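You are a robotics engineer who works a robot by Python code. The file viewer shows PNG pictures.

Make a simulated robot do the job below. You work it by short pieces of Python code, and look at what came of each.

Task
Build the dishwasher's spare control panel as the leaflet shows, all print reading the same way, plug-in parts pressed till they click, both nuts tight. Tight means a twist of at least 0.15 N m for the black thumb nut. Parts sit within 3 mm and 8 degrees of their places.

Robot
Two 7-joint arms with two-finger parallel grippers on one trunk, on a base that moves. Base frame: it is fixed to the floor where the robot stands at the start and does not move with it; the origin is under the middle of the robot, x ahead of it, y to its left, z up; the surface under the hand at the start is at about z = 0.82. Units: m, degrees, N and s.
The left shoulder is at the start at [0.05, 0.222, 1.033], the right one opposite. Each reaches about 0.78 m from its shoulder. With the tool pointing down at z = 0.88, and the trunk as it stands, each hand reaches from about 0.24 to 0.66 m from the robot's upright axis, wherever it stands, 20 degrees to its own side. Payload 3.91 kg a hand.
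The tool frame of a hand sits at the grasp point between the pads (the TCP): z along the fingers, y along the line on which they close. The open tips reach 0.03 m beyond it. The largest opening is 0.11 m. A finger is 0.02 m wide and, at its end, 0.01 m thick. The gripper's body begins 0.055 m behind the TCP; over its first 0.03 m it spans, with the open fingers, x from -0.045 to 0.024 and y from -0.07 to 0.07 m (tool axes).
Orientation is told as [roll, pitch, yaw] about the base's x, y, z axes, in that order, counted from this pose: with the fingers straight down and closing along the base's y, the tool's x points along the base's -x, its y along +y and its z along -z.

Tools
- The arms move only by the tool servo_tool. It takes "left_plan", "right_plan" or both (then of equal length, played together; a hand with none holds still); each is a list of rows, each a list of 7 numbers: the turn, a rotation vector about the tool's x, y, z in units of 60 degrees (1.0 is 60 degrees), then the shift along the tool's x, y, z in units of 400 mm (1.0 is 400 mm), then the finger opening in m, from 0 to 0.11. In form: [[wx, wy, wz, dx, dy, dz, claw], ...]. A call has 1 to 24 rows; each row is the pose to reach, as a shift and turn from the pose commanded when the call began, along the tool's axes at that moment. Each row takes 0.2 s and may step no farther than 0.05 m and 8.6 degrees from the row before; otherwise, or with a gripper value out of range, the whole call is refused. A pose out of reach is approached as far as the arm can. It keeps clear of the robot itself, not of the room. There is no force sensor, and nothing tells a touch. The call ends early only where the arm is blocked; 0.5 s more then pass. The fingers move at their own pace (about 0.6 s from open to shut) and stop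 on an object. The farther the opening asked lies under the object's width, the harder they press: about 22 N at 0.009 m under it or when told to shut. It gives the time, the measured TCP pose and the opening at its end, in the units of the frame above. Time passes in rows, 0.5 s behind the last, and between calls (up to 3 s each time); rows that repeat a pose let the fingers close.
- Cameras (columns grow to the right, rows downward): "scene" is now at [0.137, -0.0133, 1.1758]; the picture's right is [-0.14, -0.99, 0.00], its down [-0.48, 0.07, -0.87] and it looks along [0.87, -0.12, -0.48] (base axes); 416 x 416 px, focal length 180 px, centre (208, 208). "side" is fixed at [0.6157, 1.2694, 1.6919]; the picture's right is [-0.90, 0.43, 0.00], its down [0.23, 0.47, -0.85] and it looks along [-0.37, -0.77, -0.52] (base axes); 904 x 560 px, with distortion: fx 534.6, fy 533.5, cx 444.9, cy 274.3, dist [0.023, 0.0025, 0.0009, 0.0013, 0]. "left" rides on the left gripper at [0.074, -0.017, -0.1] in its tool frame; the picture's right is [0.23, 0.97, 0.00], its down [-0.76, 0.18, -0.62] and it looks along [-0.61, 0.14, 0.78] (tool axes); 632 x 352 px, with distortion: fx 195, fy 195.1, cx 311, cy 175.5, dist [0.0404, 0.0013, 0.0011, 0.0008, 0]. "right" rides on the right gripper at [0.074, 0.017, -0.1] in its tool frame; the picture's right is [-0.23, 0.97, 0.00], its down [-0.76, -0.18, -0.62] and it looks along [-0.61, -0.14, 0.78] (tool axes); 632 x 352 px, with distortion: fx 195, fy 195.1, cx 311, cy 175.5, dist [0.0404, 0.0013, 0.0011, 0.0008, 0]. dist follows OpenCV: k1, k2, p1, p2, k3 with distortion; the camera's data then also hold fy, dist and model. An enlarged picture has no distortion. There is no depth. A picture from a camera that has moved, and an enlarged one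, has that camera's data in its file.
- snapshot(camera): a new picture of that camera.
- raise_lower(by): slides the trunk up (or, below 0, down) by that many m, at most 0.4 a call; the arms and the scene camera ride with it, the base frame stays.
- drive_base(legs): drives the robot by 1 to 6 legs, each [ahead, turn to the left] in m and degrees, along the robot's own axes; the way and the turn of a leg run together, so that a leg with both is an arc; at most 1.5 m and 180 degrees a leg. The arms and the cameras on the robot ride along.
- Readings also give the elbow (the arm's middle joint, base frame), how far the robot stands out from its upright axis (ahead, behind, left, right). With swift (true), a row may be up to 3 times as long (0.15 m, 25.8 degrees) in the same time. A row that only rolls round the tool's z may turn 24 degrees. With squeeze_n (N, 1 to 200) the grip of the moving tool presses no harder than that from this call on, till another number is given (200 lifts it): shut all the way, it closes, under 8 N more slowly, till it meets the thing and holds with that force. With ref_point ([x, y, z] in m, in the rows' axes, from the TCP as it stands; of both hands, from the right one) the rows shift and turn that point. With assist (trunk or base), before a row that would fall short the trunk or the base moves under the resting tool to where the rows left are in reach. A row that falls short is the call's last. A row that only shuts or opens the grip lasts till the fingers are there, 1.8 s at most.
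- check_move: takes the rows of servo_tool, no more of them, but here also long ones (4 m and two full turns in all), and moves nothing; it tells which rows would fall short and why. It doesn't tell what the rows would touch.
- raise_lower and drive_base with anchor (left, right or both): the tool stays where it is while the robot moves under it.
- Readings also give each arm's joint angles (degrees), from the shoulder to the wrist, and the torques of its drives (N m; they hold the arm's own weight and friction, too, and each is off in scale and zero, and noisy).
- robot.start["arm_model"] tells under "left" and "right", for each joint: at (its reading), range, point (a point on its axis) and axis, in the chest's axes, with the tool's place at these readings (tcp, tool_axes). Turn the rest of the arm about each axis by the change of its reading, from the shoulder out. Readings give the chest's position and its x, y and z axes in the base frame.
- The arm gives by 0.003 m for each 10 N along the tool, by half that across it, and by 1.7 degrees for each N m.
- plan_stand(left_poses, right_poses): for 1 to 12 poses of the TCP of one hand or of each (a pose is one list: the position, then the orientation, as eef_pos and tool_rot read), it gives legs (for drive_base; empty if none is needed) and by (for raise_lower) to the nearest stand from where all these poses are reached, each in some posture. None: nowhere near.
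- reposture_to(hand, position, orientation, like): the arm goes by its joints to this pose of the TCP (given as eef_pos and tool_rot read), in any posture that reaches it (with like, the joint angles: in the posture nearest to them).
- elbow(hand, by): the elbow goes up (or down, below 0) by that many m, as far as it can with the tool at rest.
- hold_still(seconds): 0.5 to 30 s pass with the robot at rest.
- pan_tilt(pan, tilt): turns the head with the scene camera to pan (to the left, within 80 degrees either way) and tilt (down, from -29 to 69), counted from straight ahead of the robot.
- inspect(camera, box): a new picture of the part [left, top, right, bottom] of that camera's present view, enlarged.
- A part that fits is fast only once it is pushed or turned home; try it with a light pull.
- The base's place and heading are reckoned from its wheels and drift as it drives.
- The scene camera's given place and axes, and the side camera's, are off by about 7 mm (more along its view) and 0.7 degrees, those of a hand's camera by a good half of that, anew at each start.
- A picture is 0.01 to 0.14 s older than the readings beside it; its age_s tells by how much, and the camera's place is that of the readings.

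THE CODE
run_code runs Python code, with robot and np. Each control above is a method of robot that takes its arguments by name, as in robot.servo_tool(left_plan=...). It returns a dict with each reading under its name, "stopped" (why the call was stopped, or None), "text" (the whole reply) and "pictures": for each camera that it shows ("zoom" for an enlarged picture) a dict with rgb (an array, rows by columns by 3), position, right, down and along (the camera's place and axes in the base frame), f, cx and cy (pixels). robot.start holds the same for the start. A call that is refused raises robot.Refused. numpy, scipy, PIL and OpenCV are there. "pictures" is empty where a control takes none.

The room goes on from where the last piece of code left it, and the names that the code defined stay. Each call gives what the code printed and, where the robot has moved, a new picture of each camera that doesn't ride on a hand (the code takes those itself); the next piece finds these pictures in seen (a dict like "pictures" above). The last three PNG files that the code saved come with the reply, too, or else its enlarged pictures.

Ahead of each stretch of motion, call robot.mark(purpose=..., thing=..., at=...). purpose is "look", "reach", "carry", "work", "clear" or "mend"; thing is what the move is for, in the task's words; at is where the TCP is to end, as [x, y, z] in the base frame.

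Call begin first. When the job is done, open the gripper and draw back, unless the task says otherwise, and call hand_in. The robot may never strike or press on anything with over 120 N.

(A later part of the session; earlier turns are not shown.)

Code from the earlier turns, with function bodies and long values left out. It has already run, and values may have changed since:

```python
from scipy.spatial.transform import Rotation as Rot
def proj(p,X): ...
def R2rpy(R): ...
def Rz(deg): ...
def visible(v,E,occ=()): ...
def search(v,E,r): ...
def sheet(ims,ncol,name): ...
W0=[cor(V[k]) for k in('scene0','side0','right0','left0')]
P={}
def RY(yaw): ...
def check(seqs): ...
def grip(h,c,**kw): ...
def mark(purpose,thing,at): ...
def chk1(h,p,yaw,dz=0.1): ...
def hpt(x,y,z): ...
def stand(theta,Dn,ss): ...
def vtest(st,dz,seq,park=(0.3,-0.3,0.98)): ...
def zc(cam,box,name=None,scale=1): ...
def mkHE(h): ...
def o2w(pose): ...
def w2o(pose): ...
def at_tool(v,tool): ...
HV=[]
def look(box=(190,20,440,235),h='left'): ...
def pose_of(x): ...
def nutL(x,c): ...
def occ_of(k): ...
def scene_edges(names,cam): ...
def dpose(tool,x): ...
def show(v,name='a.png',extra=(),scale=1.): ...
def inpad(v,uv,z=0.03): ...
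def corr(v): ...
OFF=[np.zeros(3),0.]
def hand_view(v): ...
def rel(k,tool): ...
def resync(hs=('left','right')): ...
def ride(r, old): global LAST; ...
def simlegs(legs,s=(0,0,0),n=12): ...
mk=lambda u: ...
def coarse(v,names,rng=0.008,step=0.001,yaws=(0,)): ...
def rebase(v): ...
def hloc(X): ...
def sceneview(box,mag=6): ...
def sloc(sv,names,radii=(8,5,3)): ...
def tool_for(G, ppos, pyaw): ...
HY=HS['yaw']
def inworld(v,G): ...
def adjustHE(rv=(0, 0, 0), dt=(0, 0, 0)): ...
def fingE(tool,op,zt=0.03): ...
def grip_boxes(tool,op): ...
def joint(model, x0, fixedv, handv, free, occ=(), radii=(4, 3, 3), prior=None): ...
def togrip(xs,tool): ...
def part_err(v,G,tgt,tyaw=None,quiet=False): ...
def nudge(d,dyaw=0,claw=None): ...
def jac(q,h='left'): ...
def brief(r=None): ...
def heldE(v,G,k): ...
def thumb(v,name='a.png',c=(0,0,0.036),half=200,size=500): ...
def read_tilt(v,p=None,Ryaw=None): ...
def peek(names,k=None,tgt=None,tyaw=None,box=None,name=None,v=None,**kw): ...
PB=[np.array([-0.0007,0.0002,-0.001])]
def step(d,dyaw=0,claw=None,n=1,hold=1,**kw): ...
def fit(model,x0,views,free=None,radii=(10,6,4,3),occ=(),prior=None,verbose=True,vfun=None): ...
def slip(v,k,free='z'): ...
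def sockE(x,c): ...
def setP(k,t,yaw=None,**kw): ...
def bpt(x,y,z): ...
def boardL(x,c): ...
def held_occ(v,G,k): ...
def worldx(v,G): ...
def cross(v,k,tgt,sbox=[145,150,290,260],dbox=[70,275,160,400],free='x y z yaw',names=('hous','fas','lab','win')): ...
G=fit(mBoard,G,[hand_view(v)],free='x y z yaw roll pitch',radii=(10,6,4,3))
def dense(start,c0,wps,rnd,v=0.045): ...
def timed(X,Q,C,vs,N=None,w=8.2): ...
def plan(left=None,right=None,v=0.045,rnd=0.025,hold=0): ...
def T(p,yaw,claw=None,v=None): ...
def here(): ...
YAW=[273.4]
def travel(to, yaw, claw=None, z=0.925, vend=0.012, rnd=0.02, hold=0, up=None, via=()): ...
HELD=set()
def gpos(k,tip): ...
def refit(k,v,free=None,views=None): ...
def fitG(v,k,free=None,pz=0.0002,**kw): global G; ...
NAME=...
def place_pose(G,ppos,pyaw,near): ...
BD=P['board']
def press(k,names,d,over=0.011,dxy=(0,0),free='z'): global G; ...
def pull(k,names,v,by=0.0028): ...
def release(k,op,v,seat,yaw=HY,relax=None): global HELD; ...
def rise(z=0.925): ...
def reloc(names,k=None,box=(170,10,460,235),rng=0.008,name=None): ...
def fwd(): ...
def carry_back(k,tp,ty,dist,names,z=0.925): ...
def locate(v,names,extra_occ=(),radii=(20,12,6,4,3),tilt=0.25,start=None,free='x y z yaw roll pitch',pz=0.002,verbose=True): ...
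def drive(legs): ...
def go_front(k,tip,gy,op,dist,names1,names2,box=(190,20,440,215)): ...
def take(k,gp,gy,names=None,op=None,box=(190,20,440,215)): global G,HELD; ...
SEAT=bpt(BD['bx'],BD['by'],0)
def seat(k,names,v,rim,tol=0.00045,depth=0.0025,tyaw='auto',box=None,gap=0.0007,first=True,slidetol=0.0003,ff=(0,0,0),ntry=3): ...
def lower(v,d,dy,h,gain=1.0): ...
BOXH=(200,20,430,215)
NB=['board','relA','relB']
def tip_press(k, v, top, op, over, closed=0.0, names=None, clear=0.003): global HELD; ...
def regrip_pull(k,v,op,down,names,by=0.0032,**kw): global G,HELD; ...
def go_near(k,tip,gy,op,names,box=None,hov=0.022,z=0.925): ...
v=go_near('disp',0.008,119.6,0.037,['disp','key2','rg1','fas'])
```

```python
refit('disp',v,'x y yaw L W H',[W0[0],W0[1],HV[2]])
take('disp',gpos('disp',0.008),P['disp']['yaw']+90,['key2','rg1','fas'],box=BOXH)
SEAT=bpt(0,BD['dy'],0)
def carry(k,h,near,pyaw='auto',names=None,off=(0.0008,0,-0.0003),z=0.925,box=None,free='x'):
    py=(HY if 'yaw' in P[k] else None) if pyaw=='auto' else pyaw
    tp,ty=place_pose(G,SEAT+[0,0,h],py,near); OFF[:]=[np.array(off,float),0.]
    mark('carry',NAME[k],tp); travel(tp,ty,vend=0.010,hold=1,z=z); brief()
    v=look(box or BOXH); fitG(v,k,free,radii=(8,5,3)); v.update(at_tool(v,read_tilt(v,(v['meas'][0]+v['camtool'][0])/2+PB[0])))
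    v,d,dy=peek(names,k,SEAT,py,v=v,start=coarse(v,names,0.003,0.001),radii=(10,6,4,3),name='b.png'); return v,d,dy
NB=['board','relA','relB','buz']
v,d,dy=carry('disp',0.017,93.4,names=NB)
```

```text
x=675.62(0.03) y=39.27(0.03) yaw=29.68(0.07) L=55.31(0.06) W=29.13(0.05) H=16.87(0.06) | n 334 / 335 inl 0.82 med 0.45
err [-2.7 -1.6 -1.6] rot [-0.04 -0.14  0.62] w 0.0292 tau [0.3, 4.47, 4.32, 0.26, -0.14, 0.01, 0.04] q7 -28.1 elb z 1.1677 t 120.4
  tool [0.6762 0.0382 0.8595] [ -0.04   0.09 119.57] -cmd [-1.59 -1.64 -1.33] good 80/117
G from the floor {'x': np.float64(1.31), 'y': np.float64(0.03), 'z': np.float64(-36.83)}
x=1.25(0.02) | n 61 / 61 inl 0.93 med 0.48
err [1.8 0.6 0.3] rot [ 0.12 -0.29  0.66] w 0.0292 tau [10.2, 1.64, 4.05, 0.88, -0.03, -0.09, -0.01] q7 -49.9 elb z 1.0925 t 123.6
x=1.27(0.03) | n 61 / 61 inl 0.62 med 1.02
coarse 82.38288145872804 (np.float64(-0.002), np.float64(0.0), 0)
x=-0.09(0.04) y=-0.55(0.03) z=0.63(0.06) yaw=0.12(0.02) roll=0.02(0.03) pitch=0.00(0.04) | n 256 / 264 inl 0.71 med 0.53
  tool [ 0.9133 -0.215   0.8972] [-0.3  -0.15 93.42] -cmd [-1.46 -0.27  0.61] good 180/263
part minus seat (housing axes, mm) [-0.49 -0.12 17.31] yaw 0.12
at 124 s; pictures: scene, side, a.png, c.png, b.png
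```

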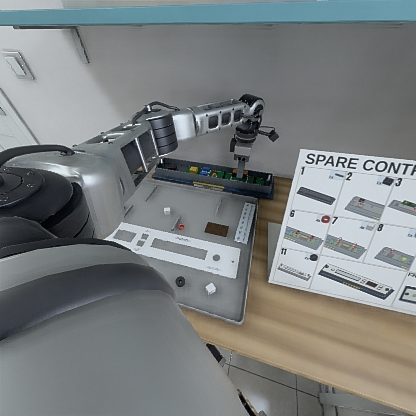

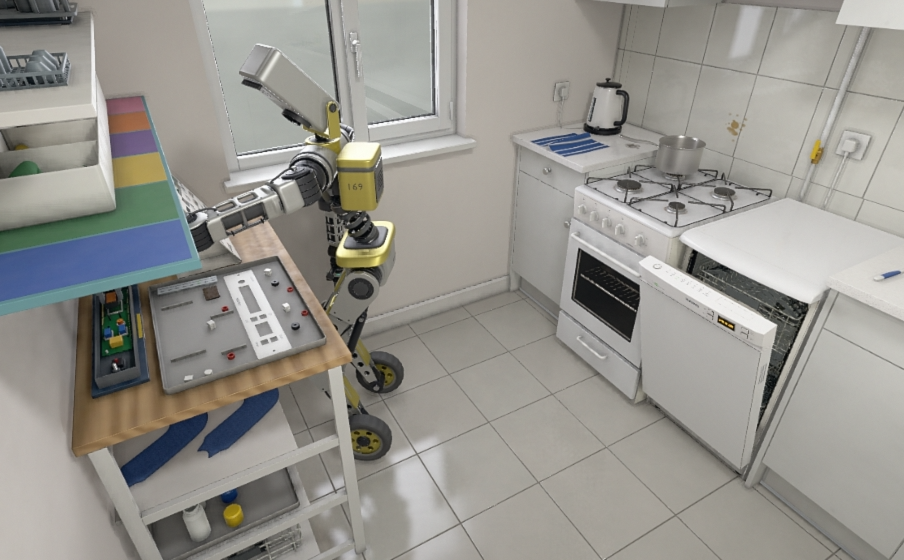

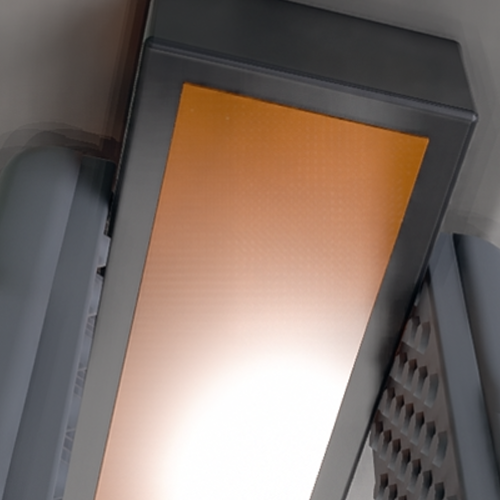

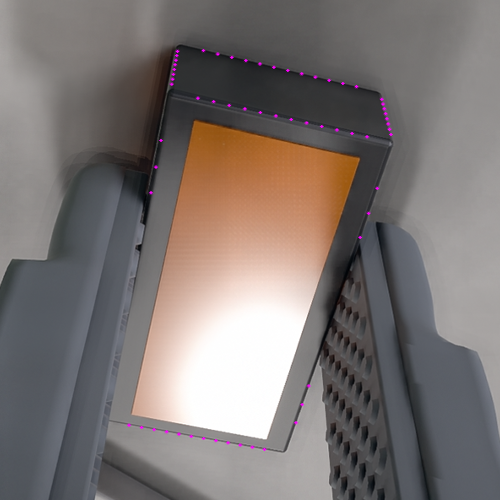

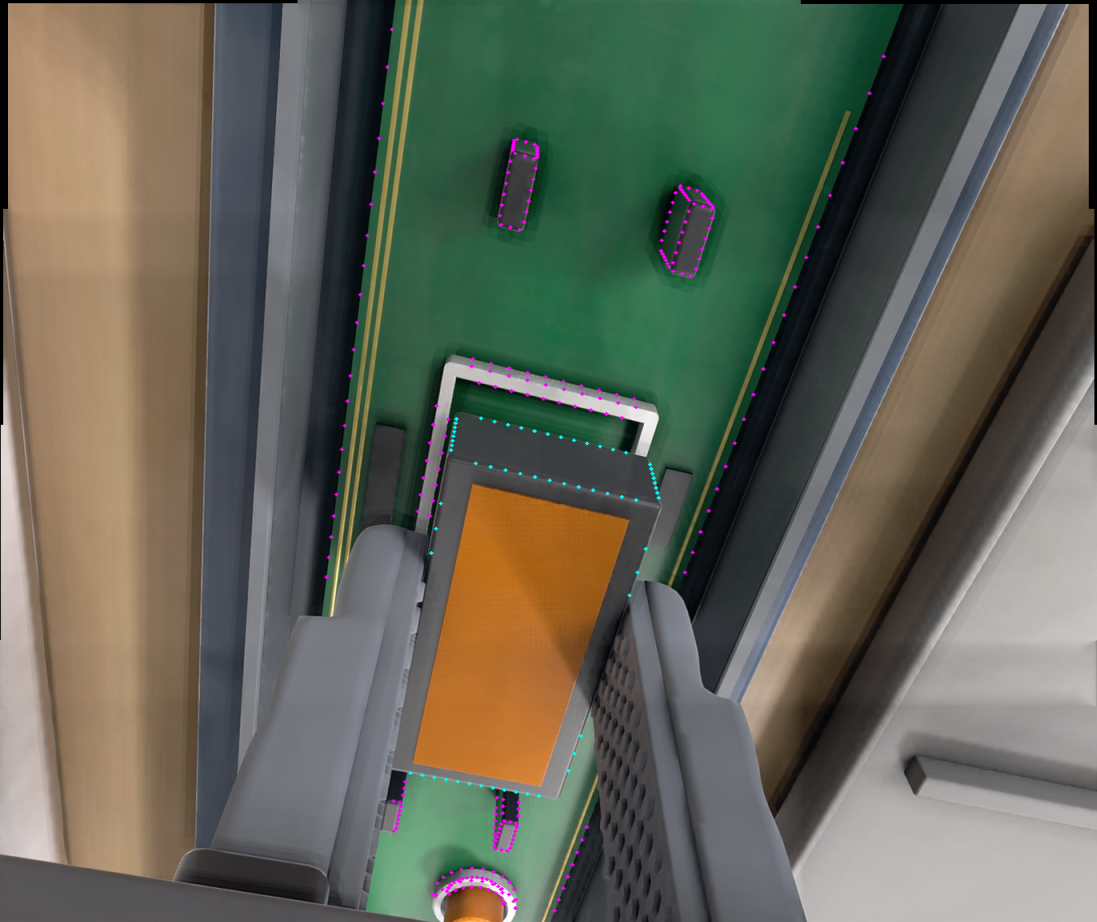

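```python
def seat(k,names,v,rim,tol=0.0005,depth=0.0025,tyaw='auto',box=None,gap=0.0007,first=True,slidetol=0.0003,ff=(0,0,0),ntry=2):
    ty=(HY if 'yaw' in P[k] else None) if tyaw=='auto' else tyaw
    pk=lambda:peek(names,k,SEAT,ty,box=box,verbose=False)
    d,dy=part_err(v,G,SEAT,ty,quiet=True)
    if first: lower(v,d+np.array(ff),dy,rim+gap); brief(); v,d,dy=pk()
    for i in range(ntry):
        e=Rz(-HY)@d; t=np.array(tol)*np.ones(2)
        if ((abs(e[:2])<t).all() and abs(dy)<0.7) or d[2]<rim-0.0003: break
        dz=min(0,rim+gap-d[2]) if d[2]>rim+gap+0.0006 else 0
        dy=dy if abs(dy)>0.4 else 0
        step([-d[0]*0.9,-d[1]*0.9,dz],-dy,hold=2); YAW[0]-=dy; brief(); v,d,dy=pk()
    mark('work',NAME[k],v['tool'][0]-[0,0,d[2]])
    step([0,0,-(d[2]-rim)-depth],n=2); brief(); v,d,dy=pk()
    for i in range(3):
        if d[2]<rim-0.0011: break
        e=d[:2]; n=np.linalg.norm(e); print('on the rim')
        if n<0.0002: break
        s=-e*(1+slidetol/n); step([s[0],s[1],0],n=2); brief(); v,d,dy=pk()
    global ISIN; ISIN=d[2]<rim-0.0011; print('IN' if ISIN else 'NOT IN'); return v,d,dy
v,d,dy=seat('disp',NB,v,0.0037,ff=(-0.0001,0.0002,0.0002))
if ISIN:
    v,d,dy=press('disp',NB,d,over=0.012)
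    v,d,dy=pull('disp',NB,v,0.0032)
```

```text
err [0.9 0.6 0.6] rot [ 0.02 -0.3   0.78] w 0.0292 tau [10.22, 2.09, 3.79, 1.17, -0.08, -0.11, 0.01] q7 -50.5 elb z 1.0897 t 124.9
  tool [ 0.9143 -0.2144  0.8841] [-0.37 -0.04 93.38] -cmd [-1.03  0.35  0.63] good 154/214
part minus seat (housing axes, mm) [0.6  0.32 4.22] yaw 0.08
err [ 1.3  0.5 -0.5] rot [ 0.12 -0.29  0.78] w 0.0292 tau [10.3, 1.6, 3.96, 0.94, 0.0, -0.1, -0.04] q7 -50.2 elb z 1.0897 t 125.6
  tool [ 0.9138 -0.2153  0.884 ] [-0.33 -0.11 93.43] -cmd [-1.04 -0.23  0.47] good 162/220
part minus seat (housing axes, mm) [-0.01 -0.5   4.06] yaw 0.13
err [ 1.4  0.1 -0.5] rot [ 0.12 -0.29  0.78] w 0.0292 tau [10.61, 2.1, 3.9, 1.23, -0.07, -0.03, 0.02] q7 -50.3 elb z 1.0897 t 126.3
  tool [ 0.9139 -0.2153  0.8839] [-0.33 -0.09 93.42] -cmd [-0.96 -0.67  0.4 ] good 160/220
part minus seat (housing axes, mm) [ 0.06 -0.5   3.99] yaw 0.12
err [0.9 2.  0.3] rot [ 0.02 -0.3   0.78] w 0.0292 tau [10.2, 1.91, 3.91, 0.87, -0.07, 0.01, -0.02] q7 -50.3 elb z 1.0843 t 127.1
  tool [ 0.9136 -0.2144  0.8815] [-0.34 -0.04 93.43] -cmd [-1.19  0.22  0.78] good 159/217
part minus seat (housing axes, mm) [-0.12  0.37  1.58] yaw 0.13
IN
err [ 0.1 -0.  13.7] rot [ 0.12 -0.39  0.78] w 0.0292 tau [2.88, 0.08, 0.42, 0.94, 0.22, -0.93, 0.13] q7 -50.8 elb z 1.0835 t 128.2
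in-hand change mm {'z': np.float64(0.16)}
x=-1.27(0.03) y=-0.77(0.03) z=0.18(0.06) yaw=0.26(0.02) roll=-0.01(0.03) pitch=-0.00(0.04) | n 210 / 210 inl 0.76 med 0.45
  tool [ 0.9137 -0.2148  0.8802] [-0.51 -0.01 93.45] -cmd [-1.14 -0.17 13.06] good 157/210
part minus seat (housing axes, mm) [ 0.02 -0.04  0.43] yaw 0.15
err [ 1.1  0.6 -1.6] rot [ 0.02 -0.3   0.78] w 0.0292 tau [11.13, 2.87, 4.23, 1.4, -0.2, 0.15, 0.05] q7 -50.3 elb z 1.087 t 129.3
in-hand change mm {'z': np.float64(0.01)}
x=-1.44(0.03) y=-0.67(0.04) z=1.52(0.12) yaw=0.81(0.02) roll=-0.00(0.04) pitch=-0.00(0.04) | n 163 / 215 inl 0.63 med 0.81
  tool [ 0.9144 -0.215   0.884 ] [-0.34  0.04 94.  ] -cmd [-0.39 -0.42  0.57] good 91/215
part minus seat (housing axes, mm) [ 0.64 -0.37  4.2 ] yaw 0.7
at 129 s; pictures: scene, side, a.png
```

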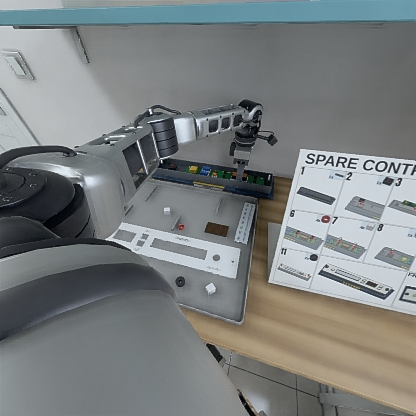

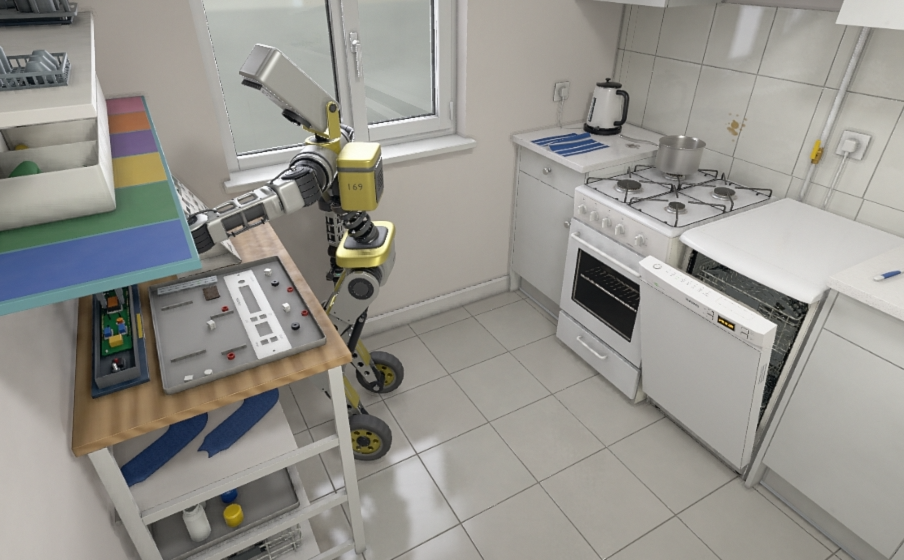

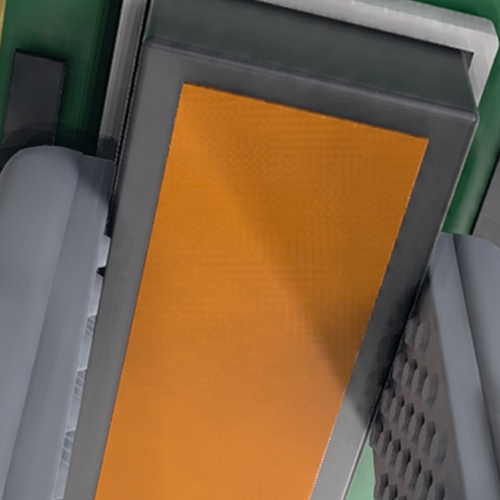

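```python
w=peek(NB,'disp',SEAT,HY,v=dict(HV[-1]),start=HV[-2]['tool'],radii=(6,4,3))
a,b=HV[-2]['rgb'],HV[-1]['rgb']; sheet([a[300:750,450:950],b[300:750,450:950]],2,'a.png')
```

```text
x=-0.01(0.03) y=-0.01(0.03) z=-0.02(0.06) yaw=-0.04(0.02) roll=0.00(0.03) pitch=0.00(0.04) | n 199 / 199 inl 0.74 med 0.37
  tool [ 0.9137 -0.2148  0.8802] [-0.51 -0.01 93.41] -cmd [-1.15 -0.17 -3.22] good 144/199
part minus seat (housing axes, mm) [ 0.01 -0.05  0.42] yaw 0.11
at 129 s; pictures: a.png
```

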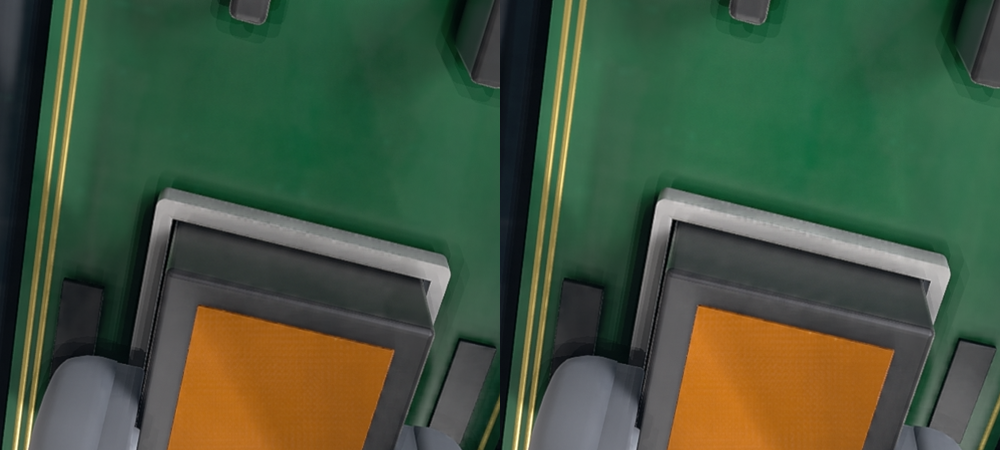

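```python
v=w
def pull(k,names,v,by=0.0032):
    over=v['tool'][0][2]-v['cmd'][0][2]
    step([0,0,over+by],n=3); brief()
    w=look(); slip(w,k); ty=HY if 'yaw' in P[k] else None
    print('start: stayed'); a=peek(names,k,SEAT,ty,v=dict(w),start=v['tool'],radii=(6,4,3),verbose=False)
    print('start: rose'); b=peek(names,k,SEAT,ty,v=dict(w),start=(v['tool'][0]+[0,0,by*0.9],v['tool'][1]),radii=(10,6,4,3),verbose=False)
    A,B=v['rgb'],w['rgb']; sheet([A[350:800,450:950],B[350:800,450:950]],2,'a.png')
    return a,b
OFF[:]=[np.array([0.0015,0.001,0.0003]),0.]
release('disp',0.036,v,SEAT,relax=-0.003); P['disp'].update(L=.0556,W=.0294)
v=go_near('rg2',0.0022,93.4,0.025,['rg2','win','fas','key2'],hov=0.02)
```

```text
err [-0.6 -3.3 -1.6] rot [-0.18 -0.41  0.47] w 0.026 tau [2.08, 5.04, 3.75, 0.91, -0.16, -0.04, 0.07] q7 -22.0 elb z 1.1482 t 133.4
coarse 97.38078244258521 (np.float64(0.0), np.float64(0.002), 0)
x=-0.05(0.03) y=0.13(0.04) z=0.79(0.06) yaw=-0.29(0.03) roll=0.04(0.04) pitch=-0.01(0.03) | n 203 / 208 inl 0.82 med 0.49
  tool [ 0.6464 -0.0996  0.874 ] [-0.44  0.22 93.11] -cmd [-0.89 -0.8  -1.25] good 166/208
at 133 s; pictures: scene, side, a.png
```

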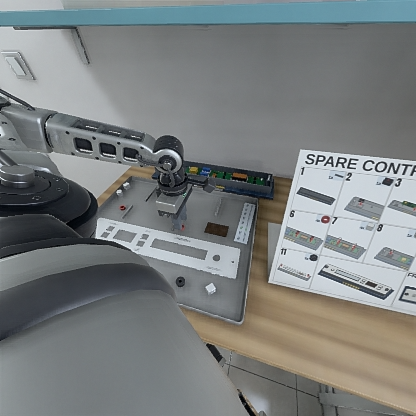

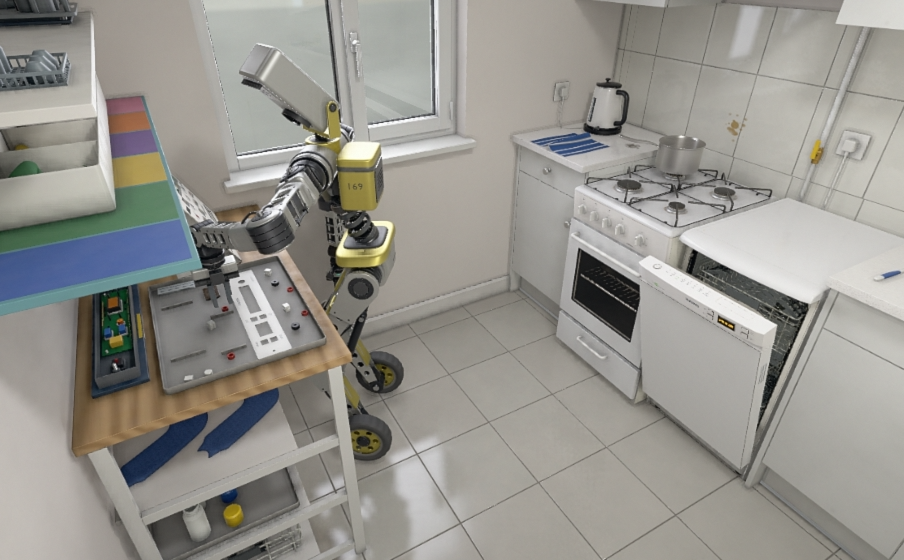

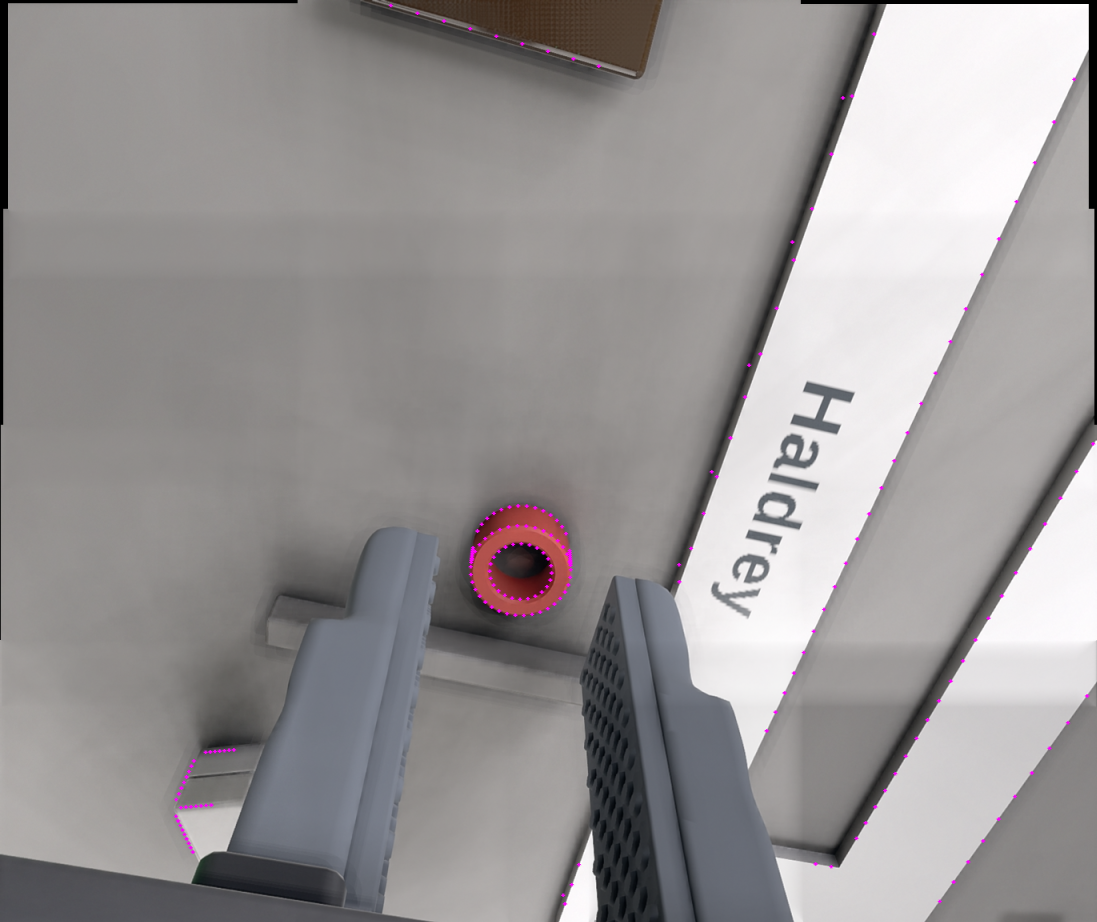

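```python
refit('rg2',v,'x y r ri H',[W0[0],W0[1],W0[2]])
take('rg2',gpos('rg2',0.003),93.4,['win','fas','key2'],box=BOXH)
NB=['board','relA','relB','buz','disp']
SEAT=bpt(BD['px'],BD['py2'],0)
v,d,dy=carry('rg2',0.0148+0.008,3.4,names=NB+['hous'],free='x y')
```

```text
x=645.81(0.02) y=-99.79(0.03) r=8.54(0.02) ri=5.39(0.03) H=7.77(0.05) | n 366 / 368 inl 0.98 med 0.24
err [ 0.9 -1.8  0. ] rot [-0.17 -0.41  0.57] w 0.0153 tau [2.53, 5.08, 3.99, 1.02, -0.04, 0.07, 0.08] q7 -20.7 elb z 1.1461 t 134.8
  tool [ 0.6466 -0.1007  0.8572] [-0.48  0.15 93.47] -cmd [-0.1  -1.74  0.29] good 74/110
G from the floor {'x': np.float64(1.07), 'y': np.float64(1.01), 'z': np.float64(-34.02)}
x=0.92(0.03) | n 54 / 54 inl 0.57 med 1.14
err [-0.3  1.  -0.9] rot [0.1  0.01 0.87] w 0.0153 tau [11.57, 1.72, 3.14, 1.36, -0.02, -0.09, 0.09] q7 -141.4 elb z 1.096 t 138.3
x=0.93(0.04) y=0.17(0.05) | n 54 / 54 inl 0.56 med 1.00
coarse 85.39879810702683 (np.float64(-0.002), np.float64(0.0), 0)
x=0.00(0.03) y=-0.41(0.03) z=1.21(0.04) yaw=0.17(0.02) roll=-0.02(0.03) pitch=-0.01(0.03) | n 456 / 494 inl 0.72 med 0.71
  tool [ 0.9264 -0.2693  0.8999] [ 0.07 -0.    3.57] -cmd [-2.7   0.21  0.3 ] good 315/494
part minus seat (housing axes, mm) [-1.87  0.53 22.8 ] yaw 0
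at 138 s; pictures: scene, side, a.png, c.png, b.png
```

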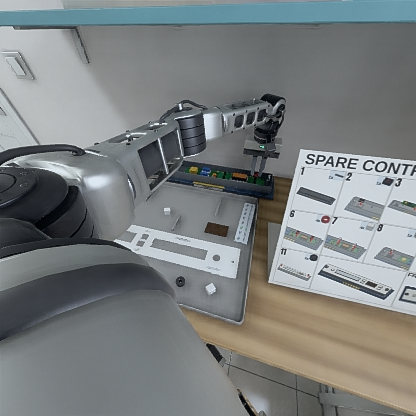

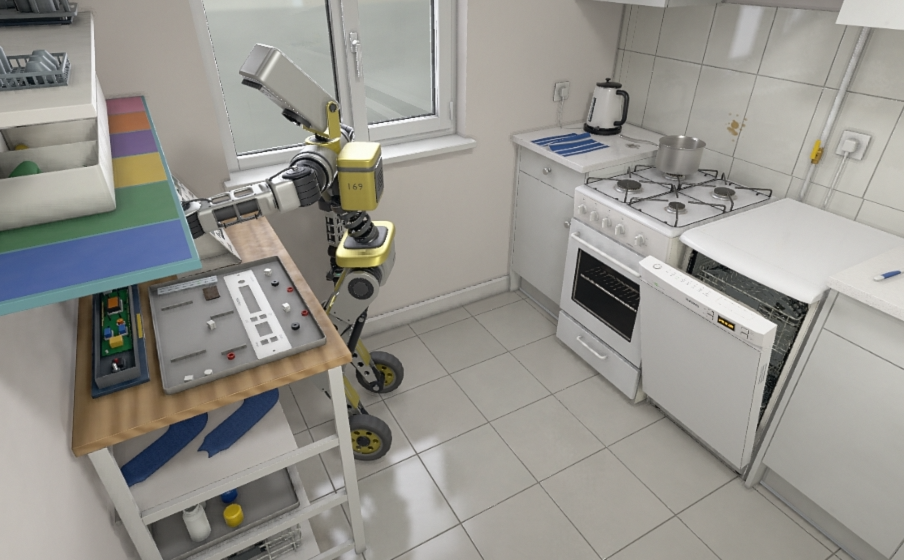

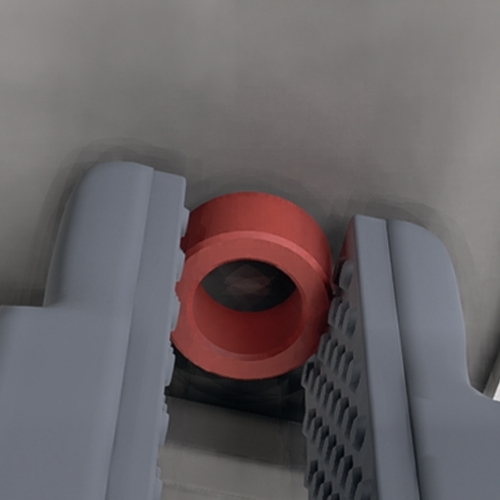

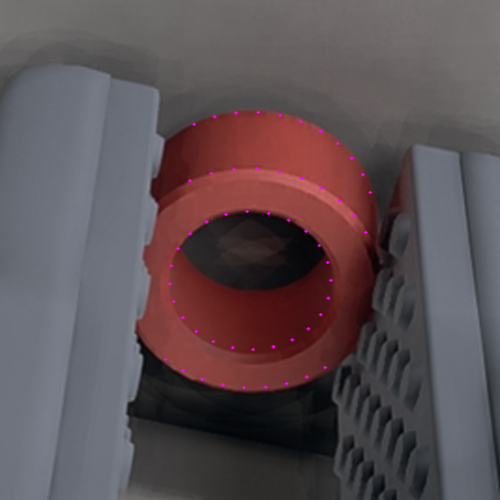

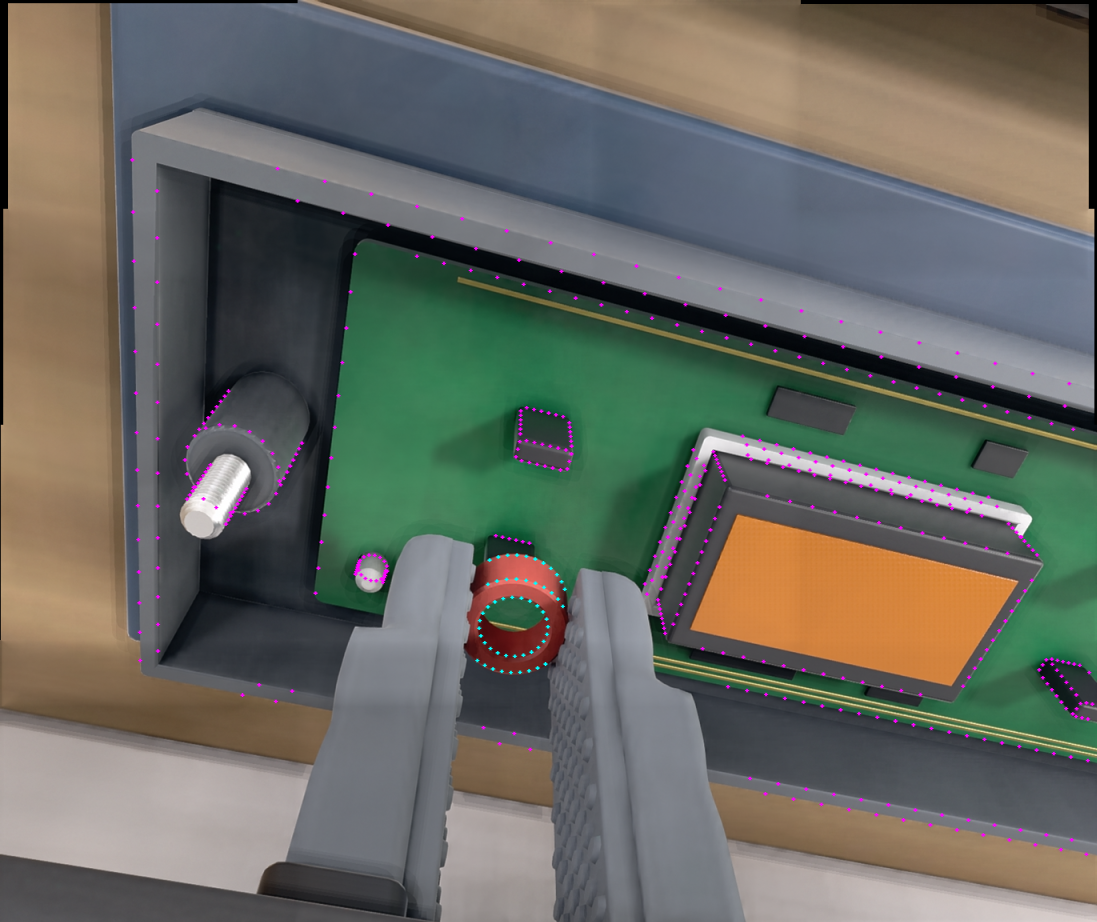

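```python
def put_ring(k,v,names,ff=(0,0,0)):
    v,d,dy=seat(k,names,v,0.0148,tol=(0.0008,0.0005),ff=ff,depth=0.003)
    if not ISIN: return v,d,dy
    step([-d[0]*0.5,0,-d[2]-0.0003],n=3); brief()
    v=look(); g=slip(v,k); return peek(names,k,SEAT,None,v=v,verbose=False)
v,d,dy=put_ring('rg2',v,NB)
```

```text
err [ 1.6  1.9 -0.8] rot [ 0.11 -0.09  0.87] w 0.0153 tau [12.13, 0.34, 2.95, 1.0, -0.02, 0.14, -0.04] q7 -143.0 elb z 1.0982 t 139.7
  tool [ 0.9334 -0.2686  0.8908] [ 0.09 -0.14  3.59] -cmd [ 2.34  1.29 -1.5 ] good 138/301
part minus seat (housing axes, mm) [ 5.18  0.8  13.7 ] yaw 0
err [ 1.   0.8 -0.2] rot [ 0.11 -0.09  0.87] w 0.0153 tau [11.39, 1.78, 3.07, 0.94, -0.02, 0.02, -0.01] q7 -142.7 elb z 1.0947 t 140.4
  tool [ 0.9325 -0.2691  0.8904] [ 0.07 -0.11  3.54] -cmd [ 1.5   0.77 -0.  ] good 136/298
part minus seat (housing axes, mm) [ 4.29  0.31 13.3 ] yaw 0
IN
err [ 0.5 -0.4  0.2] rot [ 0.11 -0.09  0.87] w 0.0153 tau [11.23, 0.79, 3.02, 0.88, -0.05, -0.09, -0.03] q7 -142.5 elb z 1.0915 t 141.4
in-hand change mm {'z': np.float64(-0.06)}
  tool [ 0.9279 -0.2694  0.8766] [ 0.08 -0.13  3.7 ] -cmd [-1.    0.53 -0.16] good 204/316
part minus seat (housing axes, mm) [-0.33  0.36 -0.46] yaw 0
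at 141 s; pictures: scene, side, a.png
```

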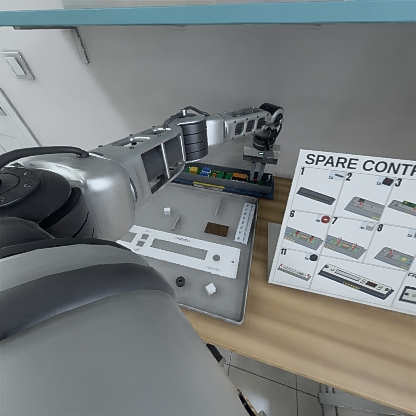

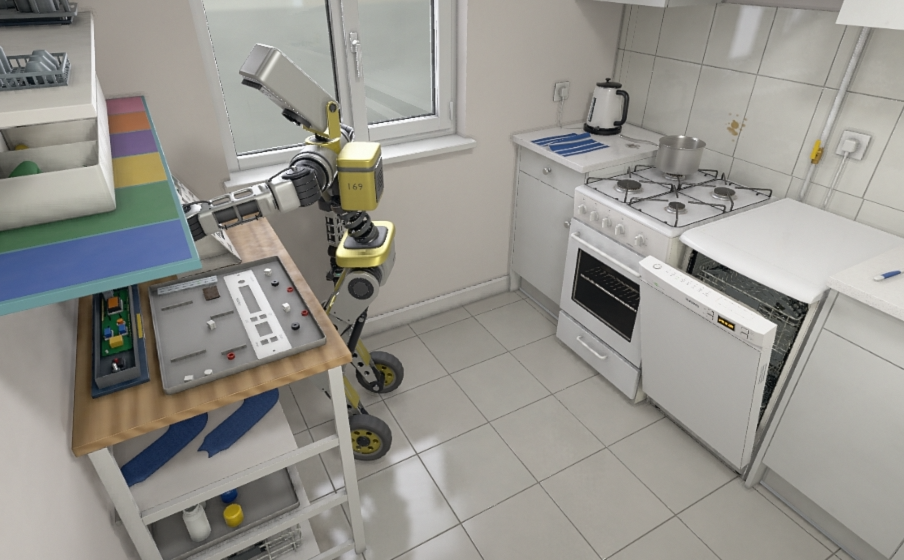

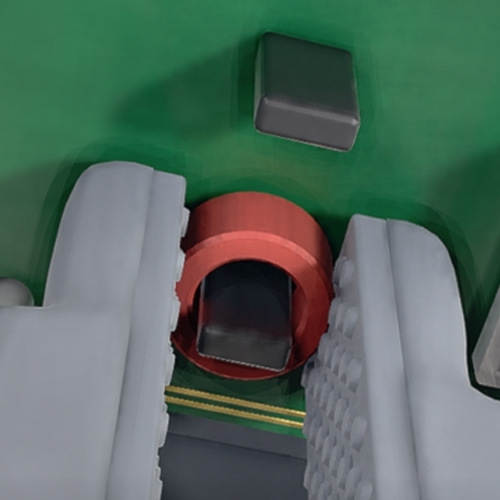

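```python
def loc1(v,names,k,st,radii,tilt=0.04):
    v0=at_tool(v,st); E=scene_edges(names,v0['position']); oc=[b for j in P if j not in HELD for b in occ_of(j)]+(held_occ(v0,G,k) if k else [])
    x=fit(lambda x,c:E,dict(x=0,y=0,z=0,yaw=0,roll=0,pitch=0),[v0],radii=radii,occ=oc,vfun=lambda x,i,v:at_tool(v,dpose(st,x)),prior={'roll':tilt,'pitch':tilt,'z':0.002},verbose=False)
    w=at_tool(v,dpose(st,x)); w['E']=E; w['occ']=oc
    m=visible(w,E,oc); q,n,wt=search(w,E[m],3); e=abs(((proj(w,E[m,:3])-q)*n).sum(1)); w['good']=float((np.exp(-0.5*(e/1.2)**2)*(wt>0.2)).mean()); w['nvis']=int(m.sum())
    return w
PREV=[None]
def peek(names,k=None,tgt=None,tyaw=None,box=None,name=None,v=None,start=None,verbose=False,radii=None,minq=0.52,**kw):
    if v is None: v=look(box or BOXH)
    pm=(v['meas'][0]+v['camtool'][0])/2; base=read_tilt(v,pm+PB[0]); C=[]
    if start is not None: C.append(start)
    else:
        C.append(base); w=PREV[0]
        if w is not None and np.linalg.norm(w['cmd'][0]-v['cmd'][0])<0.06:
            dyw=np.degrees(Rot.from_matrix(w['tool'][1]@w['cmd'][1].T).as_rotvec()[2]); Rr=Rz(dyw)@base[1]
            p=v['cmd'][0]+w['tool'][0]-w['cmd'][0]; C.append((p,Rr)); C.append((np.array([p[0],p[1],base[0][2]]),Rr)); C.append((np.array([p[0],p[1],w['tool'][0][2]]),Rr))
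    R_=[loc1(v,names,k,c,radii or (10,6,4,3)) for c in C]; b=max(R_,key=lambda w:w['good'])
    if b['good']<0.62 and start is None:
        import io,contextlib
        for dz in(0,-0.0015,0.0015):
            with contextlib.redirect_stdout(io.StringIO()): st=coarse(at_tool(v,(base[0]+[0,0,dz],base[1])),names,0.004,0.001)
            R_.append(loc1(v,names,k,st,(8,5,3)))
        b=max(R_,key=lambda w:w['good'])
    v.update(b); print('  tool',v['tool'][0],R2rpy(v['tool'][1]).round(2),'-cmd',((v['tool'][0]-v['cmd'][0])*1000).round(2),'q %.2f of %d'%(v['good'],v['nvis']))
    if name: show(v,name,extra=[heldE(v,G,k)] if k else (),scale=0.7)
    else: thumb(v)
    if start is None:
        if v['good']<minq: show(v,'b.png',scale=0.7); raise RuntimeError('poor fit')
        PREV[0]=v; PB[0]=0.5*PB[0]+0.5*(v['tool'][0]-pm)
    if tgt is not None: return (v,)+part_err(v,G,tgt,tyaw)
    return v
PREV[0]=HV[-4]
for w in HV[-3:]: v,d,dy=peek(NB,'rg2',SEAT,None,v=w)
```

```text
tool [ 0.93   -0.2688  0.8911] [ 0.08 -0.16  3.67] -cmd [-1.02  1.06 -1.24] q 0.68 of 300
part minus seat (housing axes, mm) [ 1.82  0.77 13.96] yaw 0
  tool [ 0.9293 -0.2693  0.8905] [ 0.07 -0.13  3.67] -cmd [-1.74  0.58  0.12] q 0.69 of 304
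part minus seat (housing axes, mm) [ 1.06  0.32 13.43] yaw 0
  tool [ 0.9279 -0.2694  0.8767] [ 0.08 -0.14  3.7 ] -cmd [-1.    0.53 -0.15] q 0.68 of 316
part minus seat (housing axes, mm) [-0.33  0.36 -0.45] yaw 0
at 141 s; pictures: a.png
```

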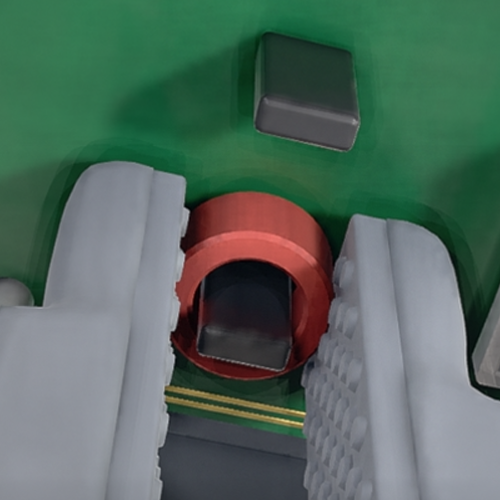

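```python
def go_near(k,tip,gy,op,names,box=None,hov=0.022,z=0.925):
    gp=gpos(k,tip); mark('reach',NAME[k],gp+[0,0,hov])
    travel(gp+[0,0,hov],gy,op,z=z); brief()
    return peek(names,box=box,name='a.png')
def carry(k,h,near,pyaw='auto',names=None,off=(0.0012,-0.0002,-0.0002),z=0.925,box=None,free='x'):
    py=(HY if 'yaw' in P[k] else None) if pyaw=='auto' else pyaw
    tp,ty=place_pose(G,SEAT+[0,0,h],py,near); OFF[:]=[np.array(off,float),0.]
    mark('carry',NAME[k],tp); travel(tp,ty,vend=0.010,hold=1,z=z); brief()
    v=look(box or BOXH); fitG(v,k,free,radii=(8,5,3))
    return peek(names,k,SEAT,py,v=v,name='b.png')
OFF[:]=[np.array([0.0015,0.001,0.0003]),0.]
release('rg2',0.022,v,SEAT,relax=0)
v=go_near('rg1',0.003,93.4,0.025,['rg1','fas','btn','key1'],hov=0.02,box=(170,20,460,225))
```

```text
err [-3.6 -1.4 -0.2] rot [0.2  0.01 0.57] w 0.0245 tau [-1.26, 4.31, 4.4, -0.47, -0.16, -0.13, 0.05] q7 -71.9 elb z 1.178 t 146.3
  tool [0.6559 0.1192 0.876 ] [-0.18 -0.2  93.35] -cmd [-1.39 -0.95  0.04] q 0.83 of 369
at 146 s; pictures: scene, side, a.png
```

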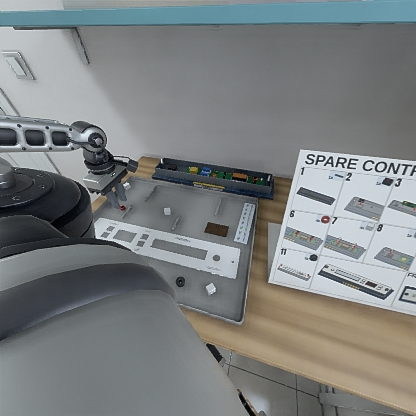

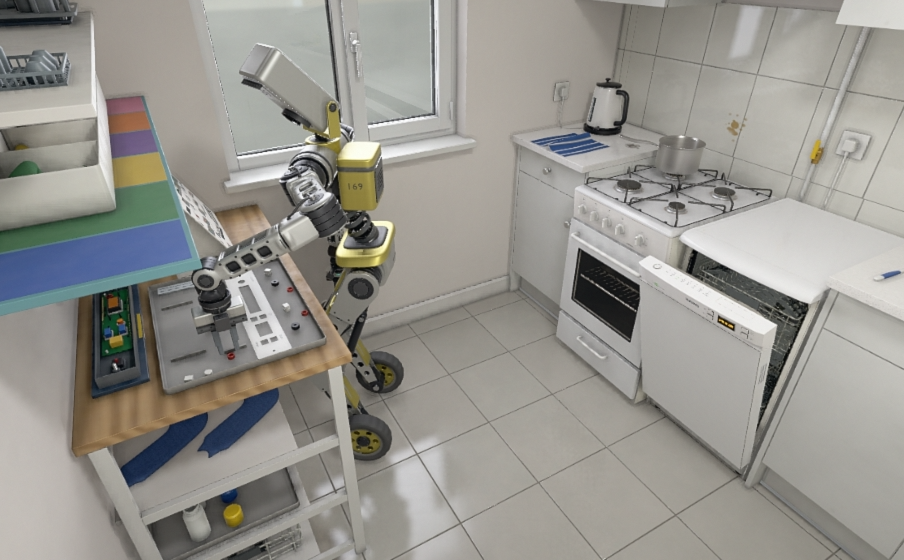

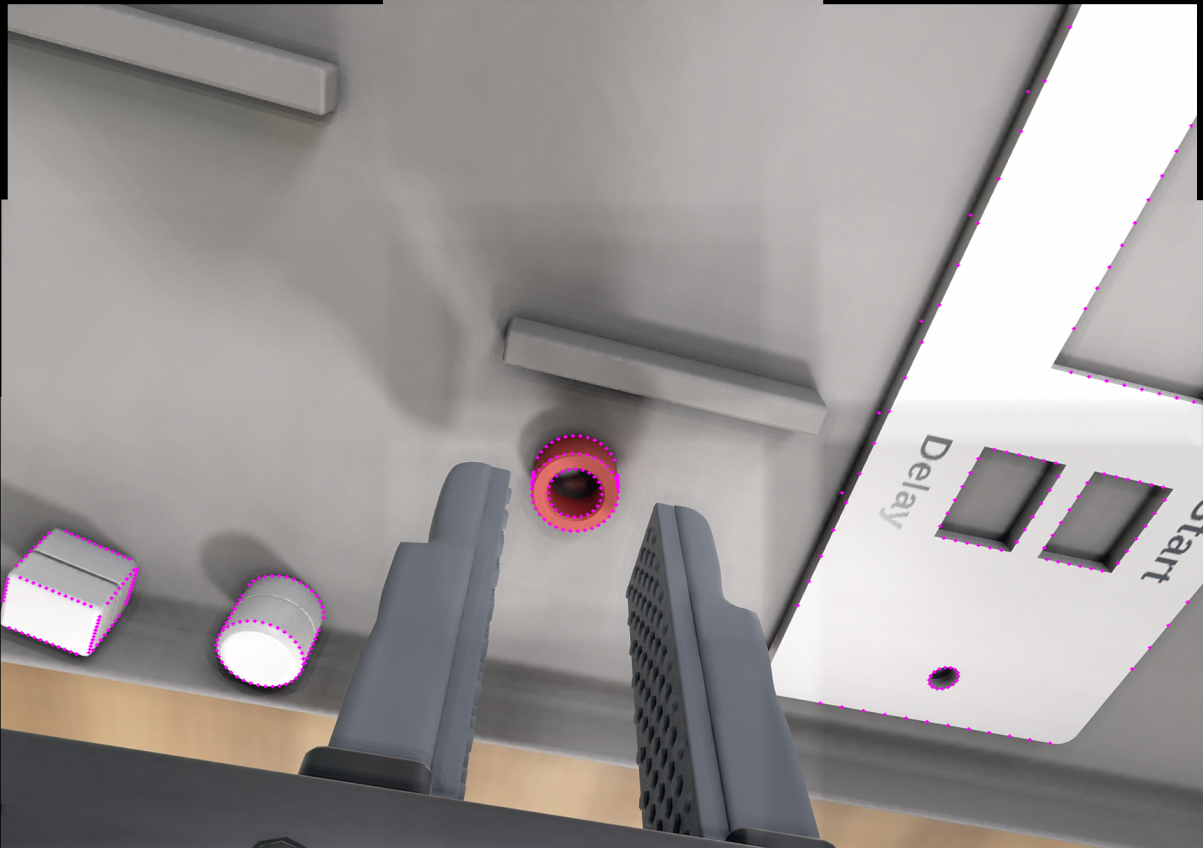

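```python
refit('rg1',v)
take('rg1',gpos('rg1',0.003),93.4,['fas','btn','key1'],box=(170,20,460,225))
SEAT=bpt(BD['px'],BD['py1'],0)
v,d,dy=carry('rg1',0.0148+0.008,3.4,names=NB,free='x y')
v,d,dy=put_ring('rg1',v,NB)
```

```text
x=655.82(0.02) y=119.16(0.03) | n 90 / 90 inl 0.90 med 0.28
err [-3.4 -2.2 -1. ] rot [ 0.21 -0.09  0.51] w 0.0151 tau [-0.64, 4.21, 4.32, -0.14, -0.06, 0.0, 0.01] q7 -71.4 elb z 1.1751 t 147.6
  tool [0.6563 0.1193 0.8546] [-0.16 -0.17 93.39] -cmd [-0.93 -0.84 -1.02] q 0.79 of 209
G from the floor {'x': np.float64(-0.18), 'y': np.float64(0.55), 'z': np.float64(-31.67)}
x=0.50(0.03) | n 53 / 53 inl 0.58 med 0.78
err [-0.   0.8  0.6] rot [ 0.32 -0.28  0.67] w 0.0151 tau [9.79, 2.79, 3.78, 1.41, -0.06, -0.04, 0.06] q7 -146.4 elb z 1.0948 t 151.4
x=0.48(0.03) y=0.04(0.05) | n 53 / 53 inl 0.62 med 0.54
  tool [ 0.9218 -0.1574  0.8979] [ 0.17 -0.27  3.64] -cmd [-1.38 -1.23  0.55] q 0.65 of 714
part minus seat (housing axes, mm) [-0.13 -1.28 23.15] yaw 0
err [-1.2  1.1 -0.1] rot [ 0.11 -0.19  0.77] w 0.0151 tau [9.51, 3.07, 3.87, 1.08, -0.07, -0.05, 0.06] q7 -146.5 elb z 1.0943 t 152.4
  tool [ 0.9209 -0.1553  0.8902] [ 0.11 -0.27  3.64] -cmd [-2.29 -0.37  0.5 ] q 0.65 of 695
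part minus seat (housing axes, mm) [-0.86  0.88 15.45] yaw 0
err [-0.5  1.  -0.2] rot [ 0.11 -0.19  0.77] w 0.0151 tau [9.68, 3.02, 3.85, 1.12, -0.05, -0.09, -0.01] q7 -146.8 elb z 1.0917 t 153.1
  tool [ 0.9223 -0.1558  0.89  ] [ 0.12 -0.24  3.7 ] -cmd [-1.8  -0.13  0.34] q 0.64 of 699
part minus seat (housing axes, mm) [ 0.4  0.3 15.3] yaw 0
err [-1.5  0.7 -0.1] rot [ 0.11 -0.19  0.77] w 0.0151 tau [9.44, 2.12, 3.66, 0.79, -0.07, -0.11, -0.01] q7 -146.9 elb z 1.0949 t 153.8
  tool [ 0.9224 -0.1556  0.8866] [ 0.12 -0.23  3.69] -cmd [-1.66  0.01  0.35] q 0.64 of 681
part minus seat (housing axes, mm) [ 0.54  0.44 11.8 ] yaw 0
IN
err [ 1.3 -0.2  0.3] rot [ 0.11 -0.19  0.77] w 0.0151 tau [9.71, 2.9, 3.8, 1.17, -0.06, -0.09, 0.04] q7 -147.2 elb z 1.0873 t 154.7
in-hand change mm {'z': np.float64(-0.04)}
  tool [ 0.9226 -0.1566  0.8748] [ 0.12 -0.21  3.67] -cmd [-1.17 -0.94  0.66] q 0.63 of 711
part minus seat (housing axes, mm) [ 0.71 -0.52  0.02] yaw 0
at 155 s; pictures: scene, side, c.png, b.png, a.png
```

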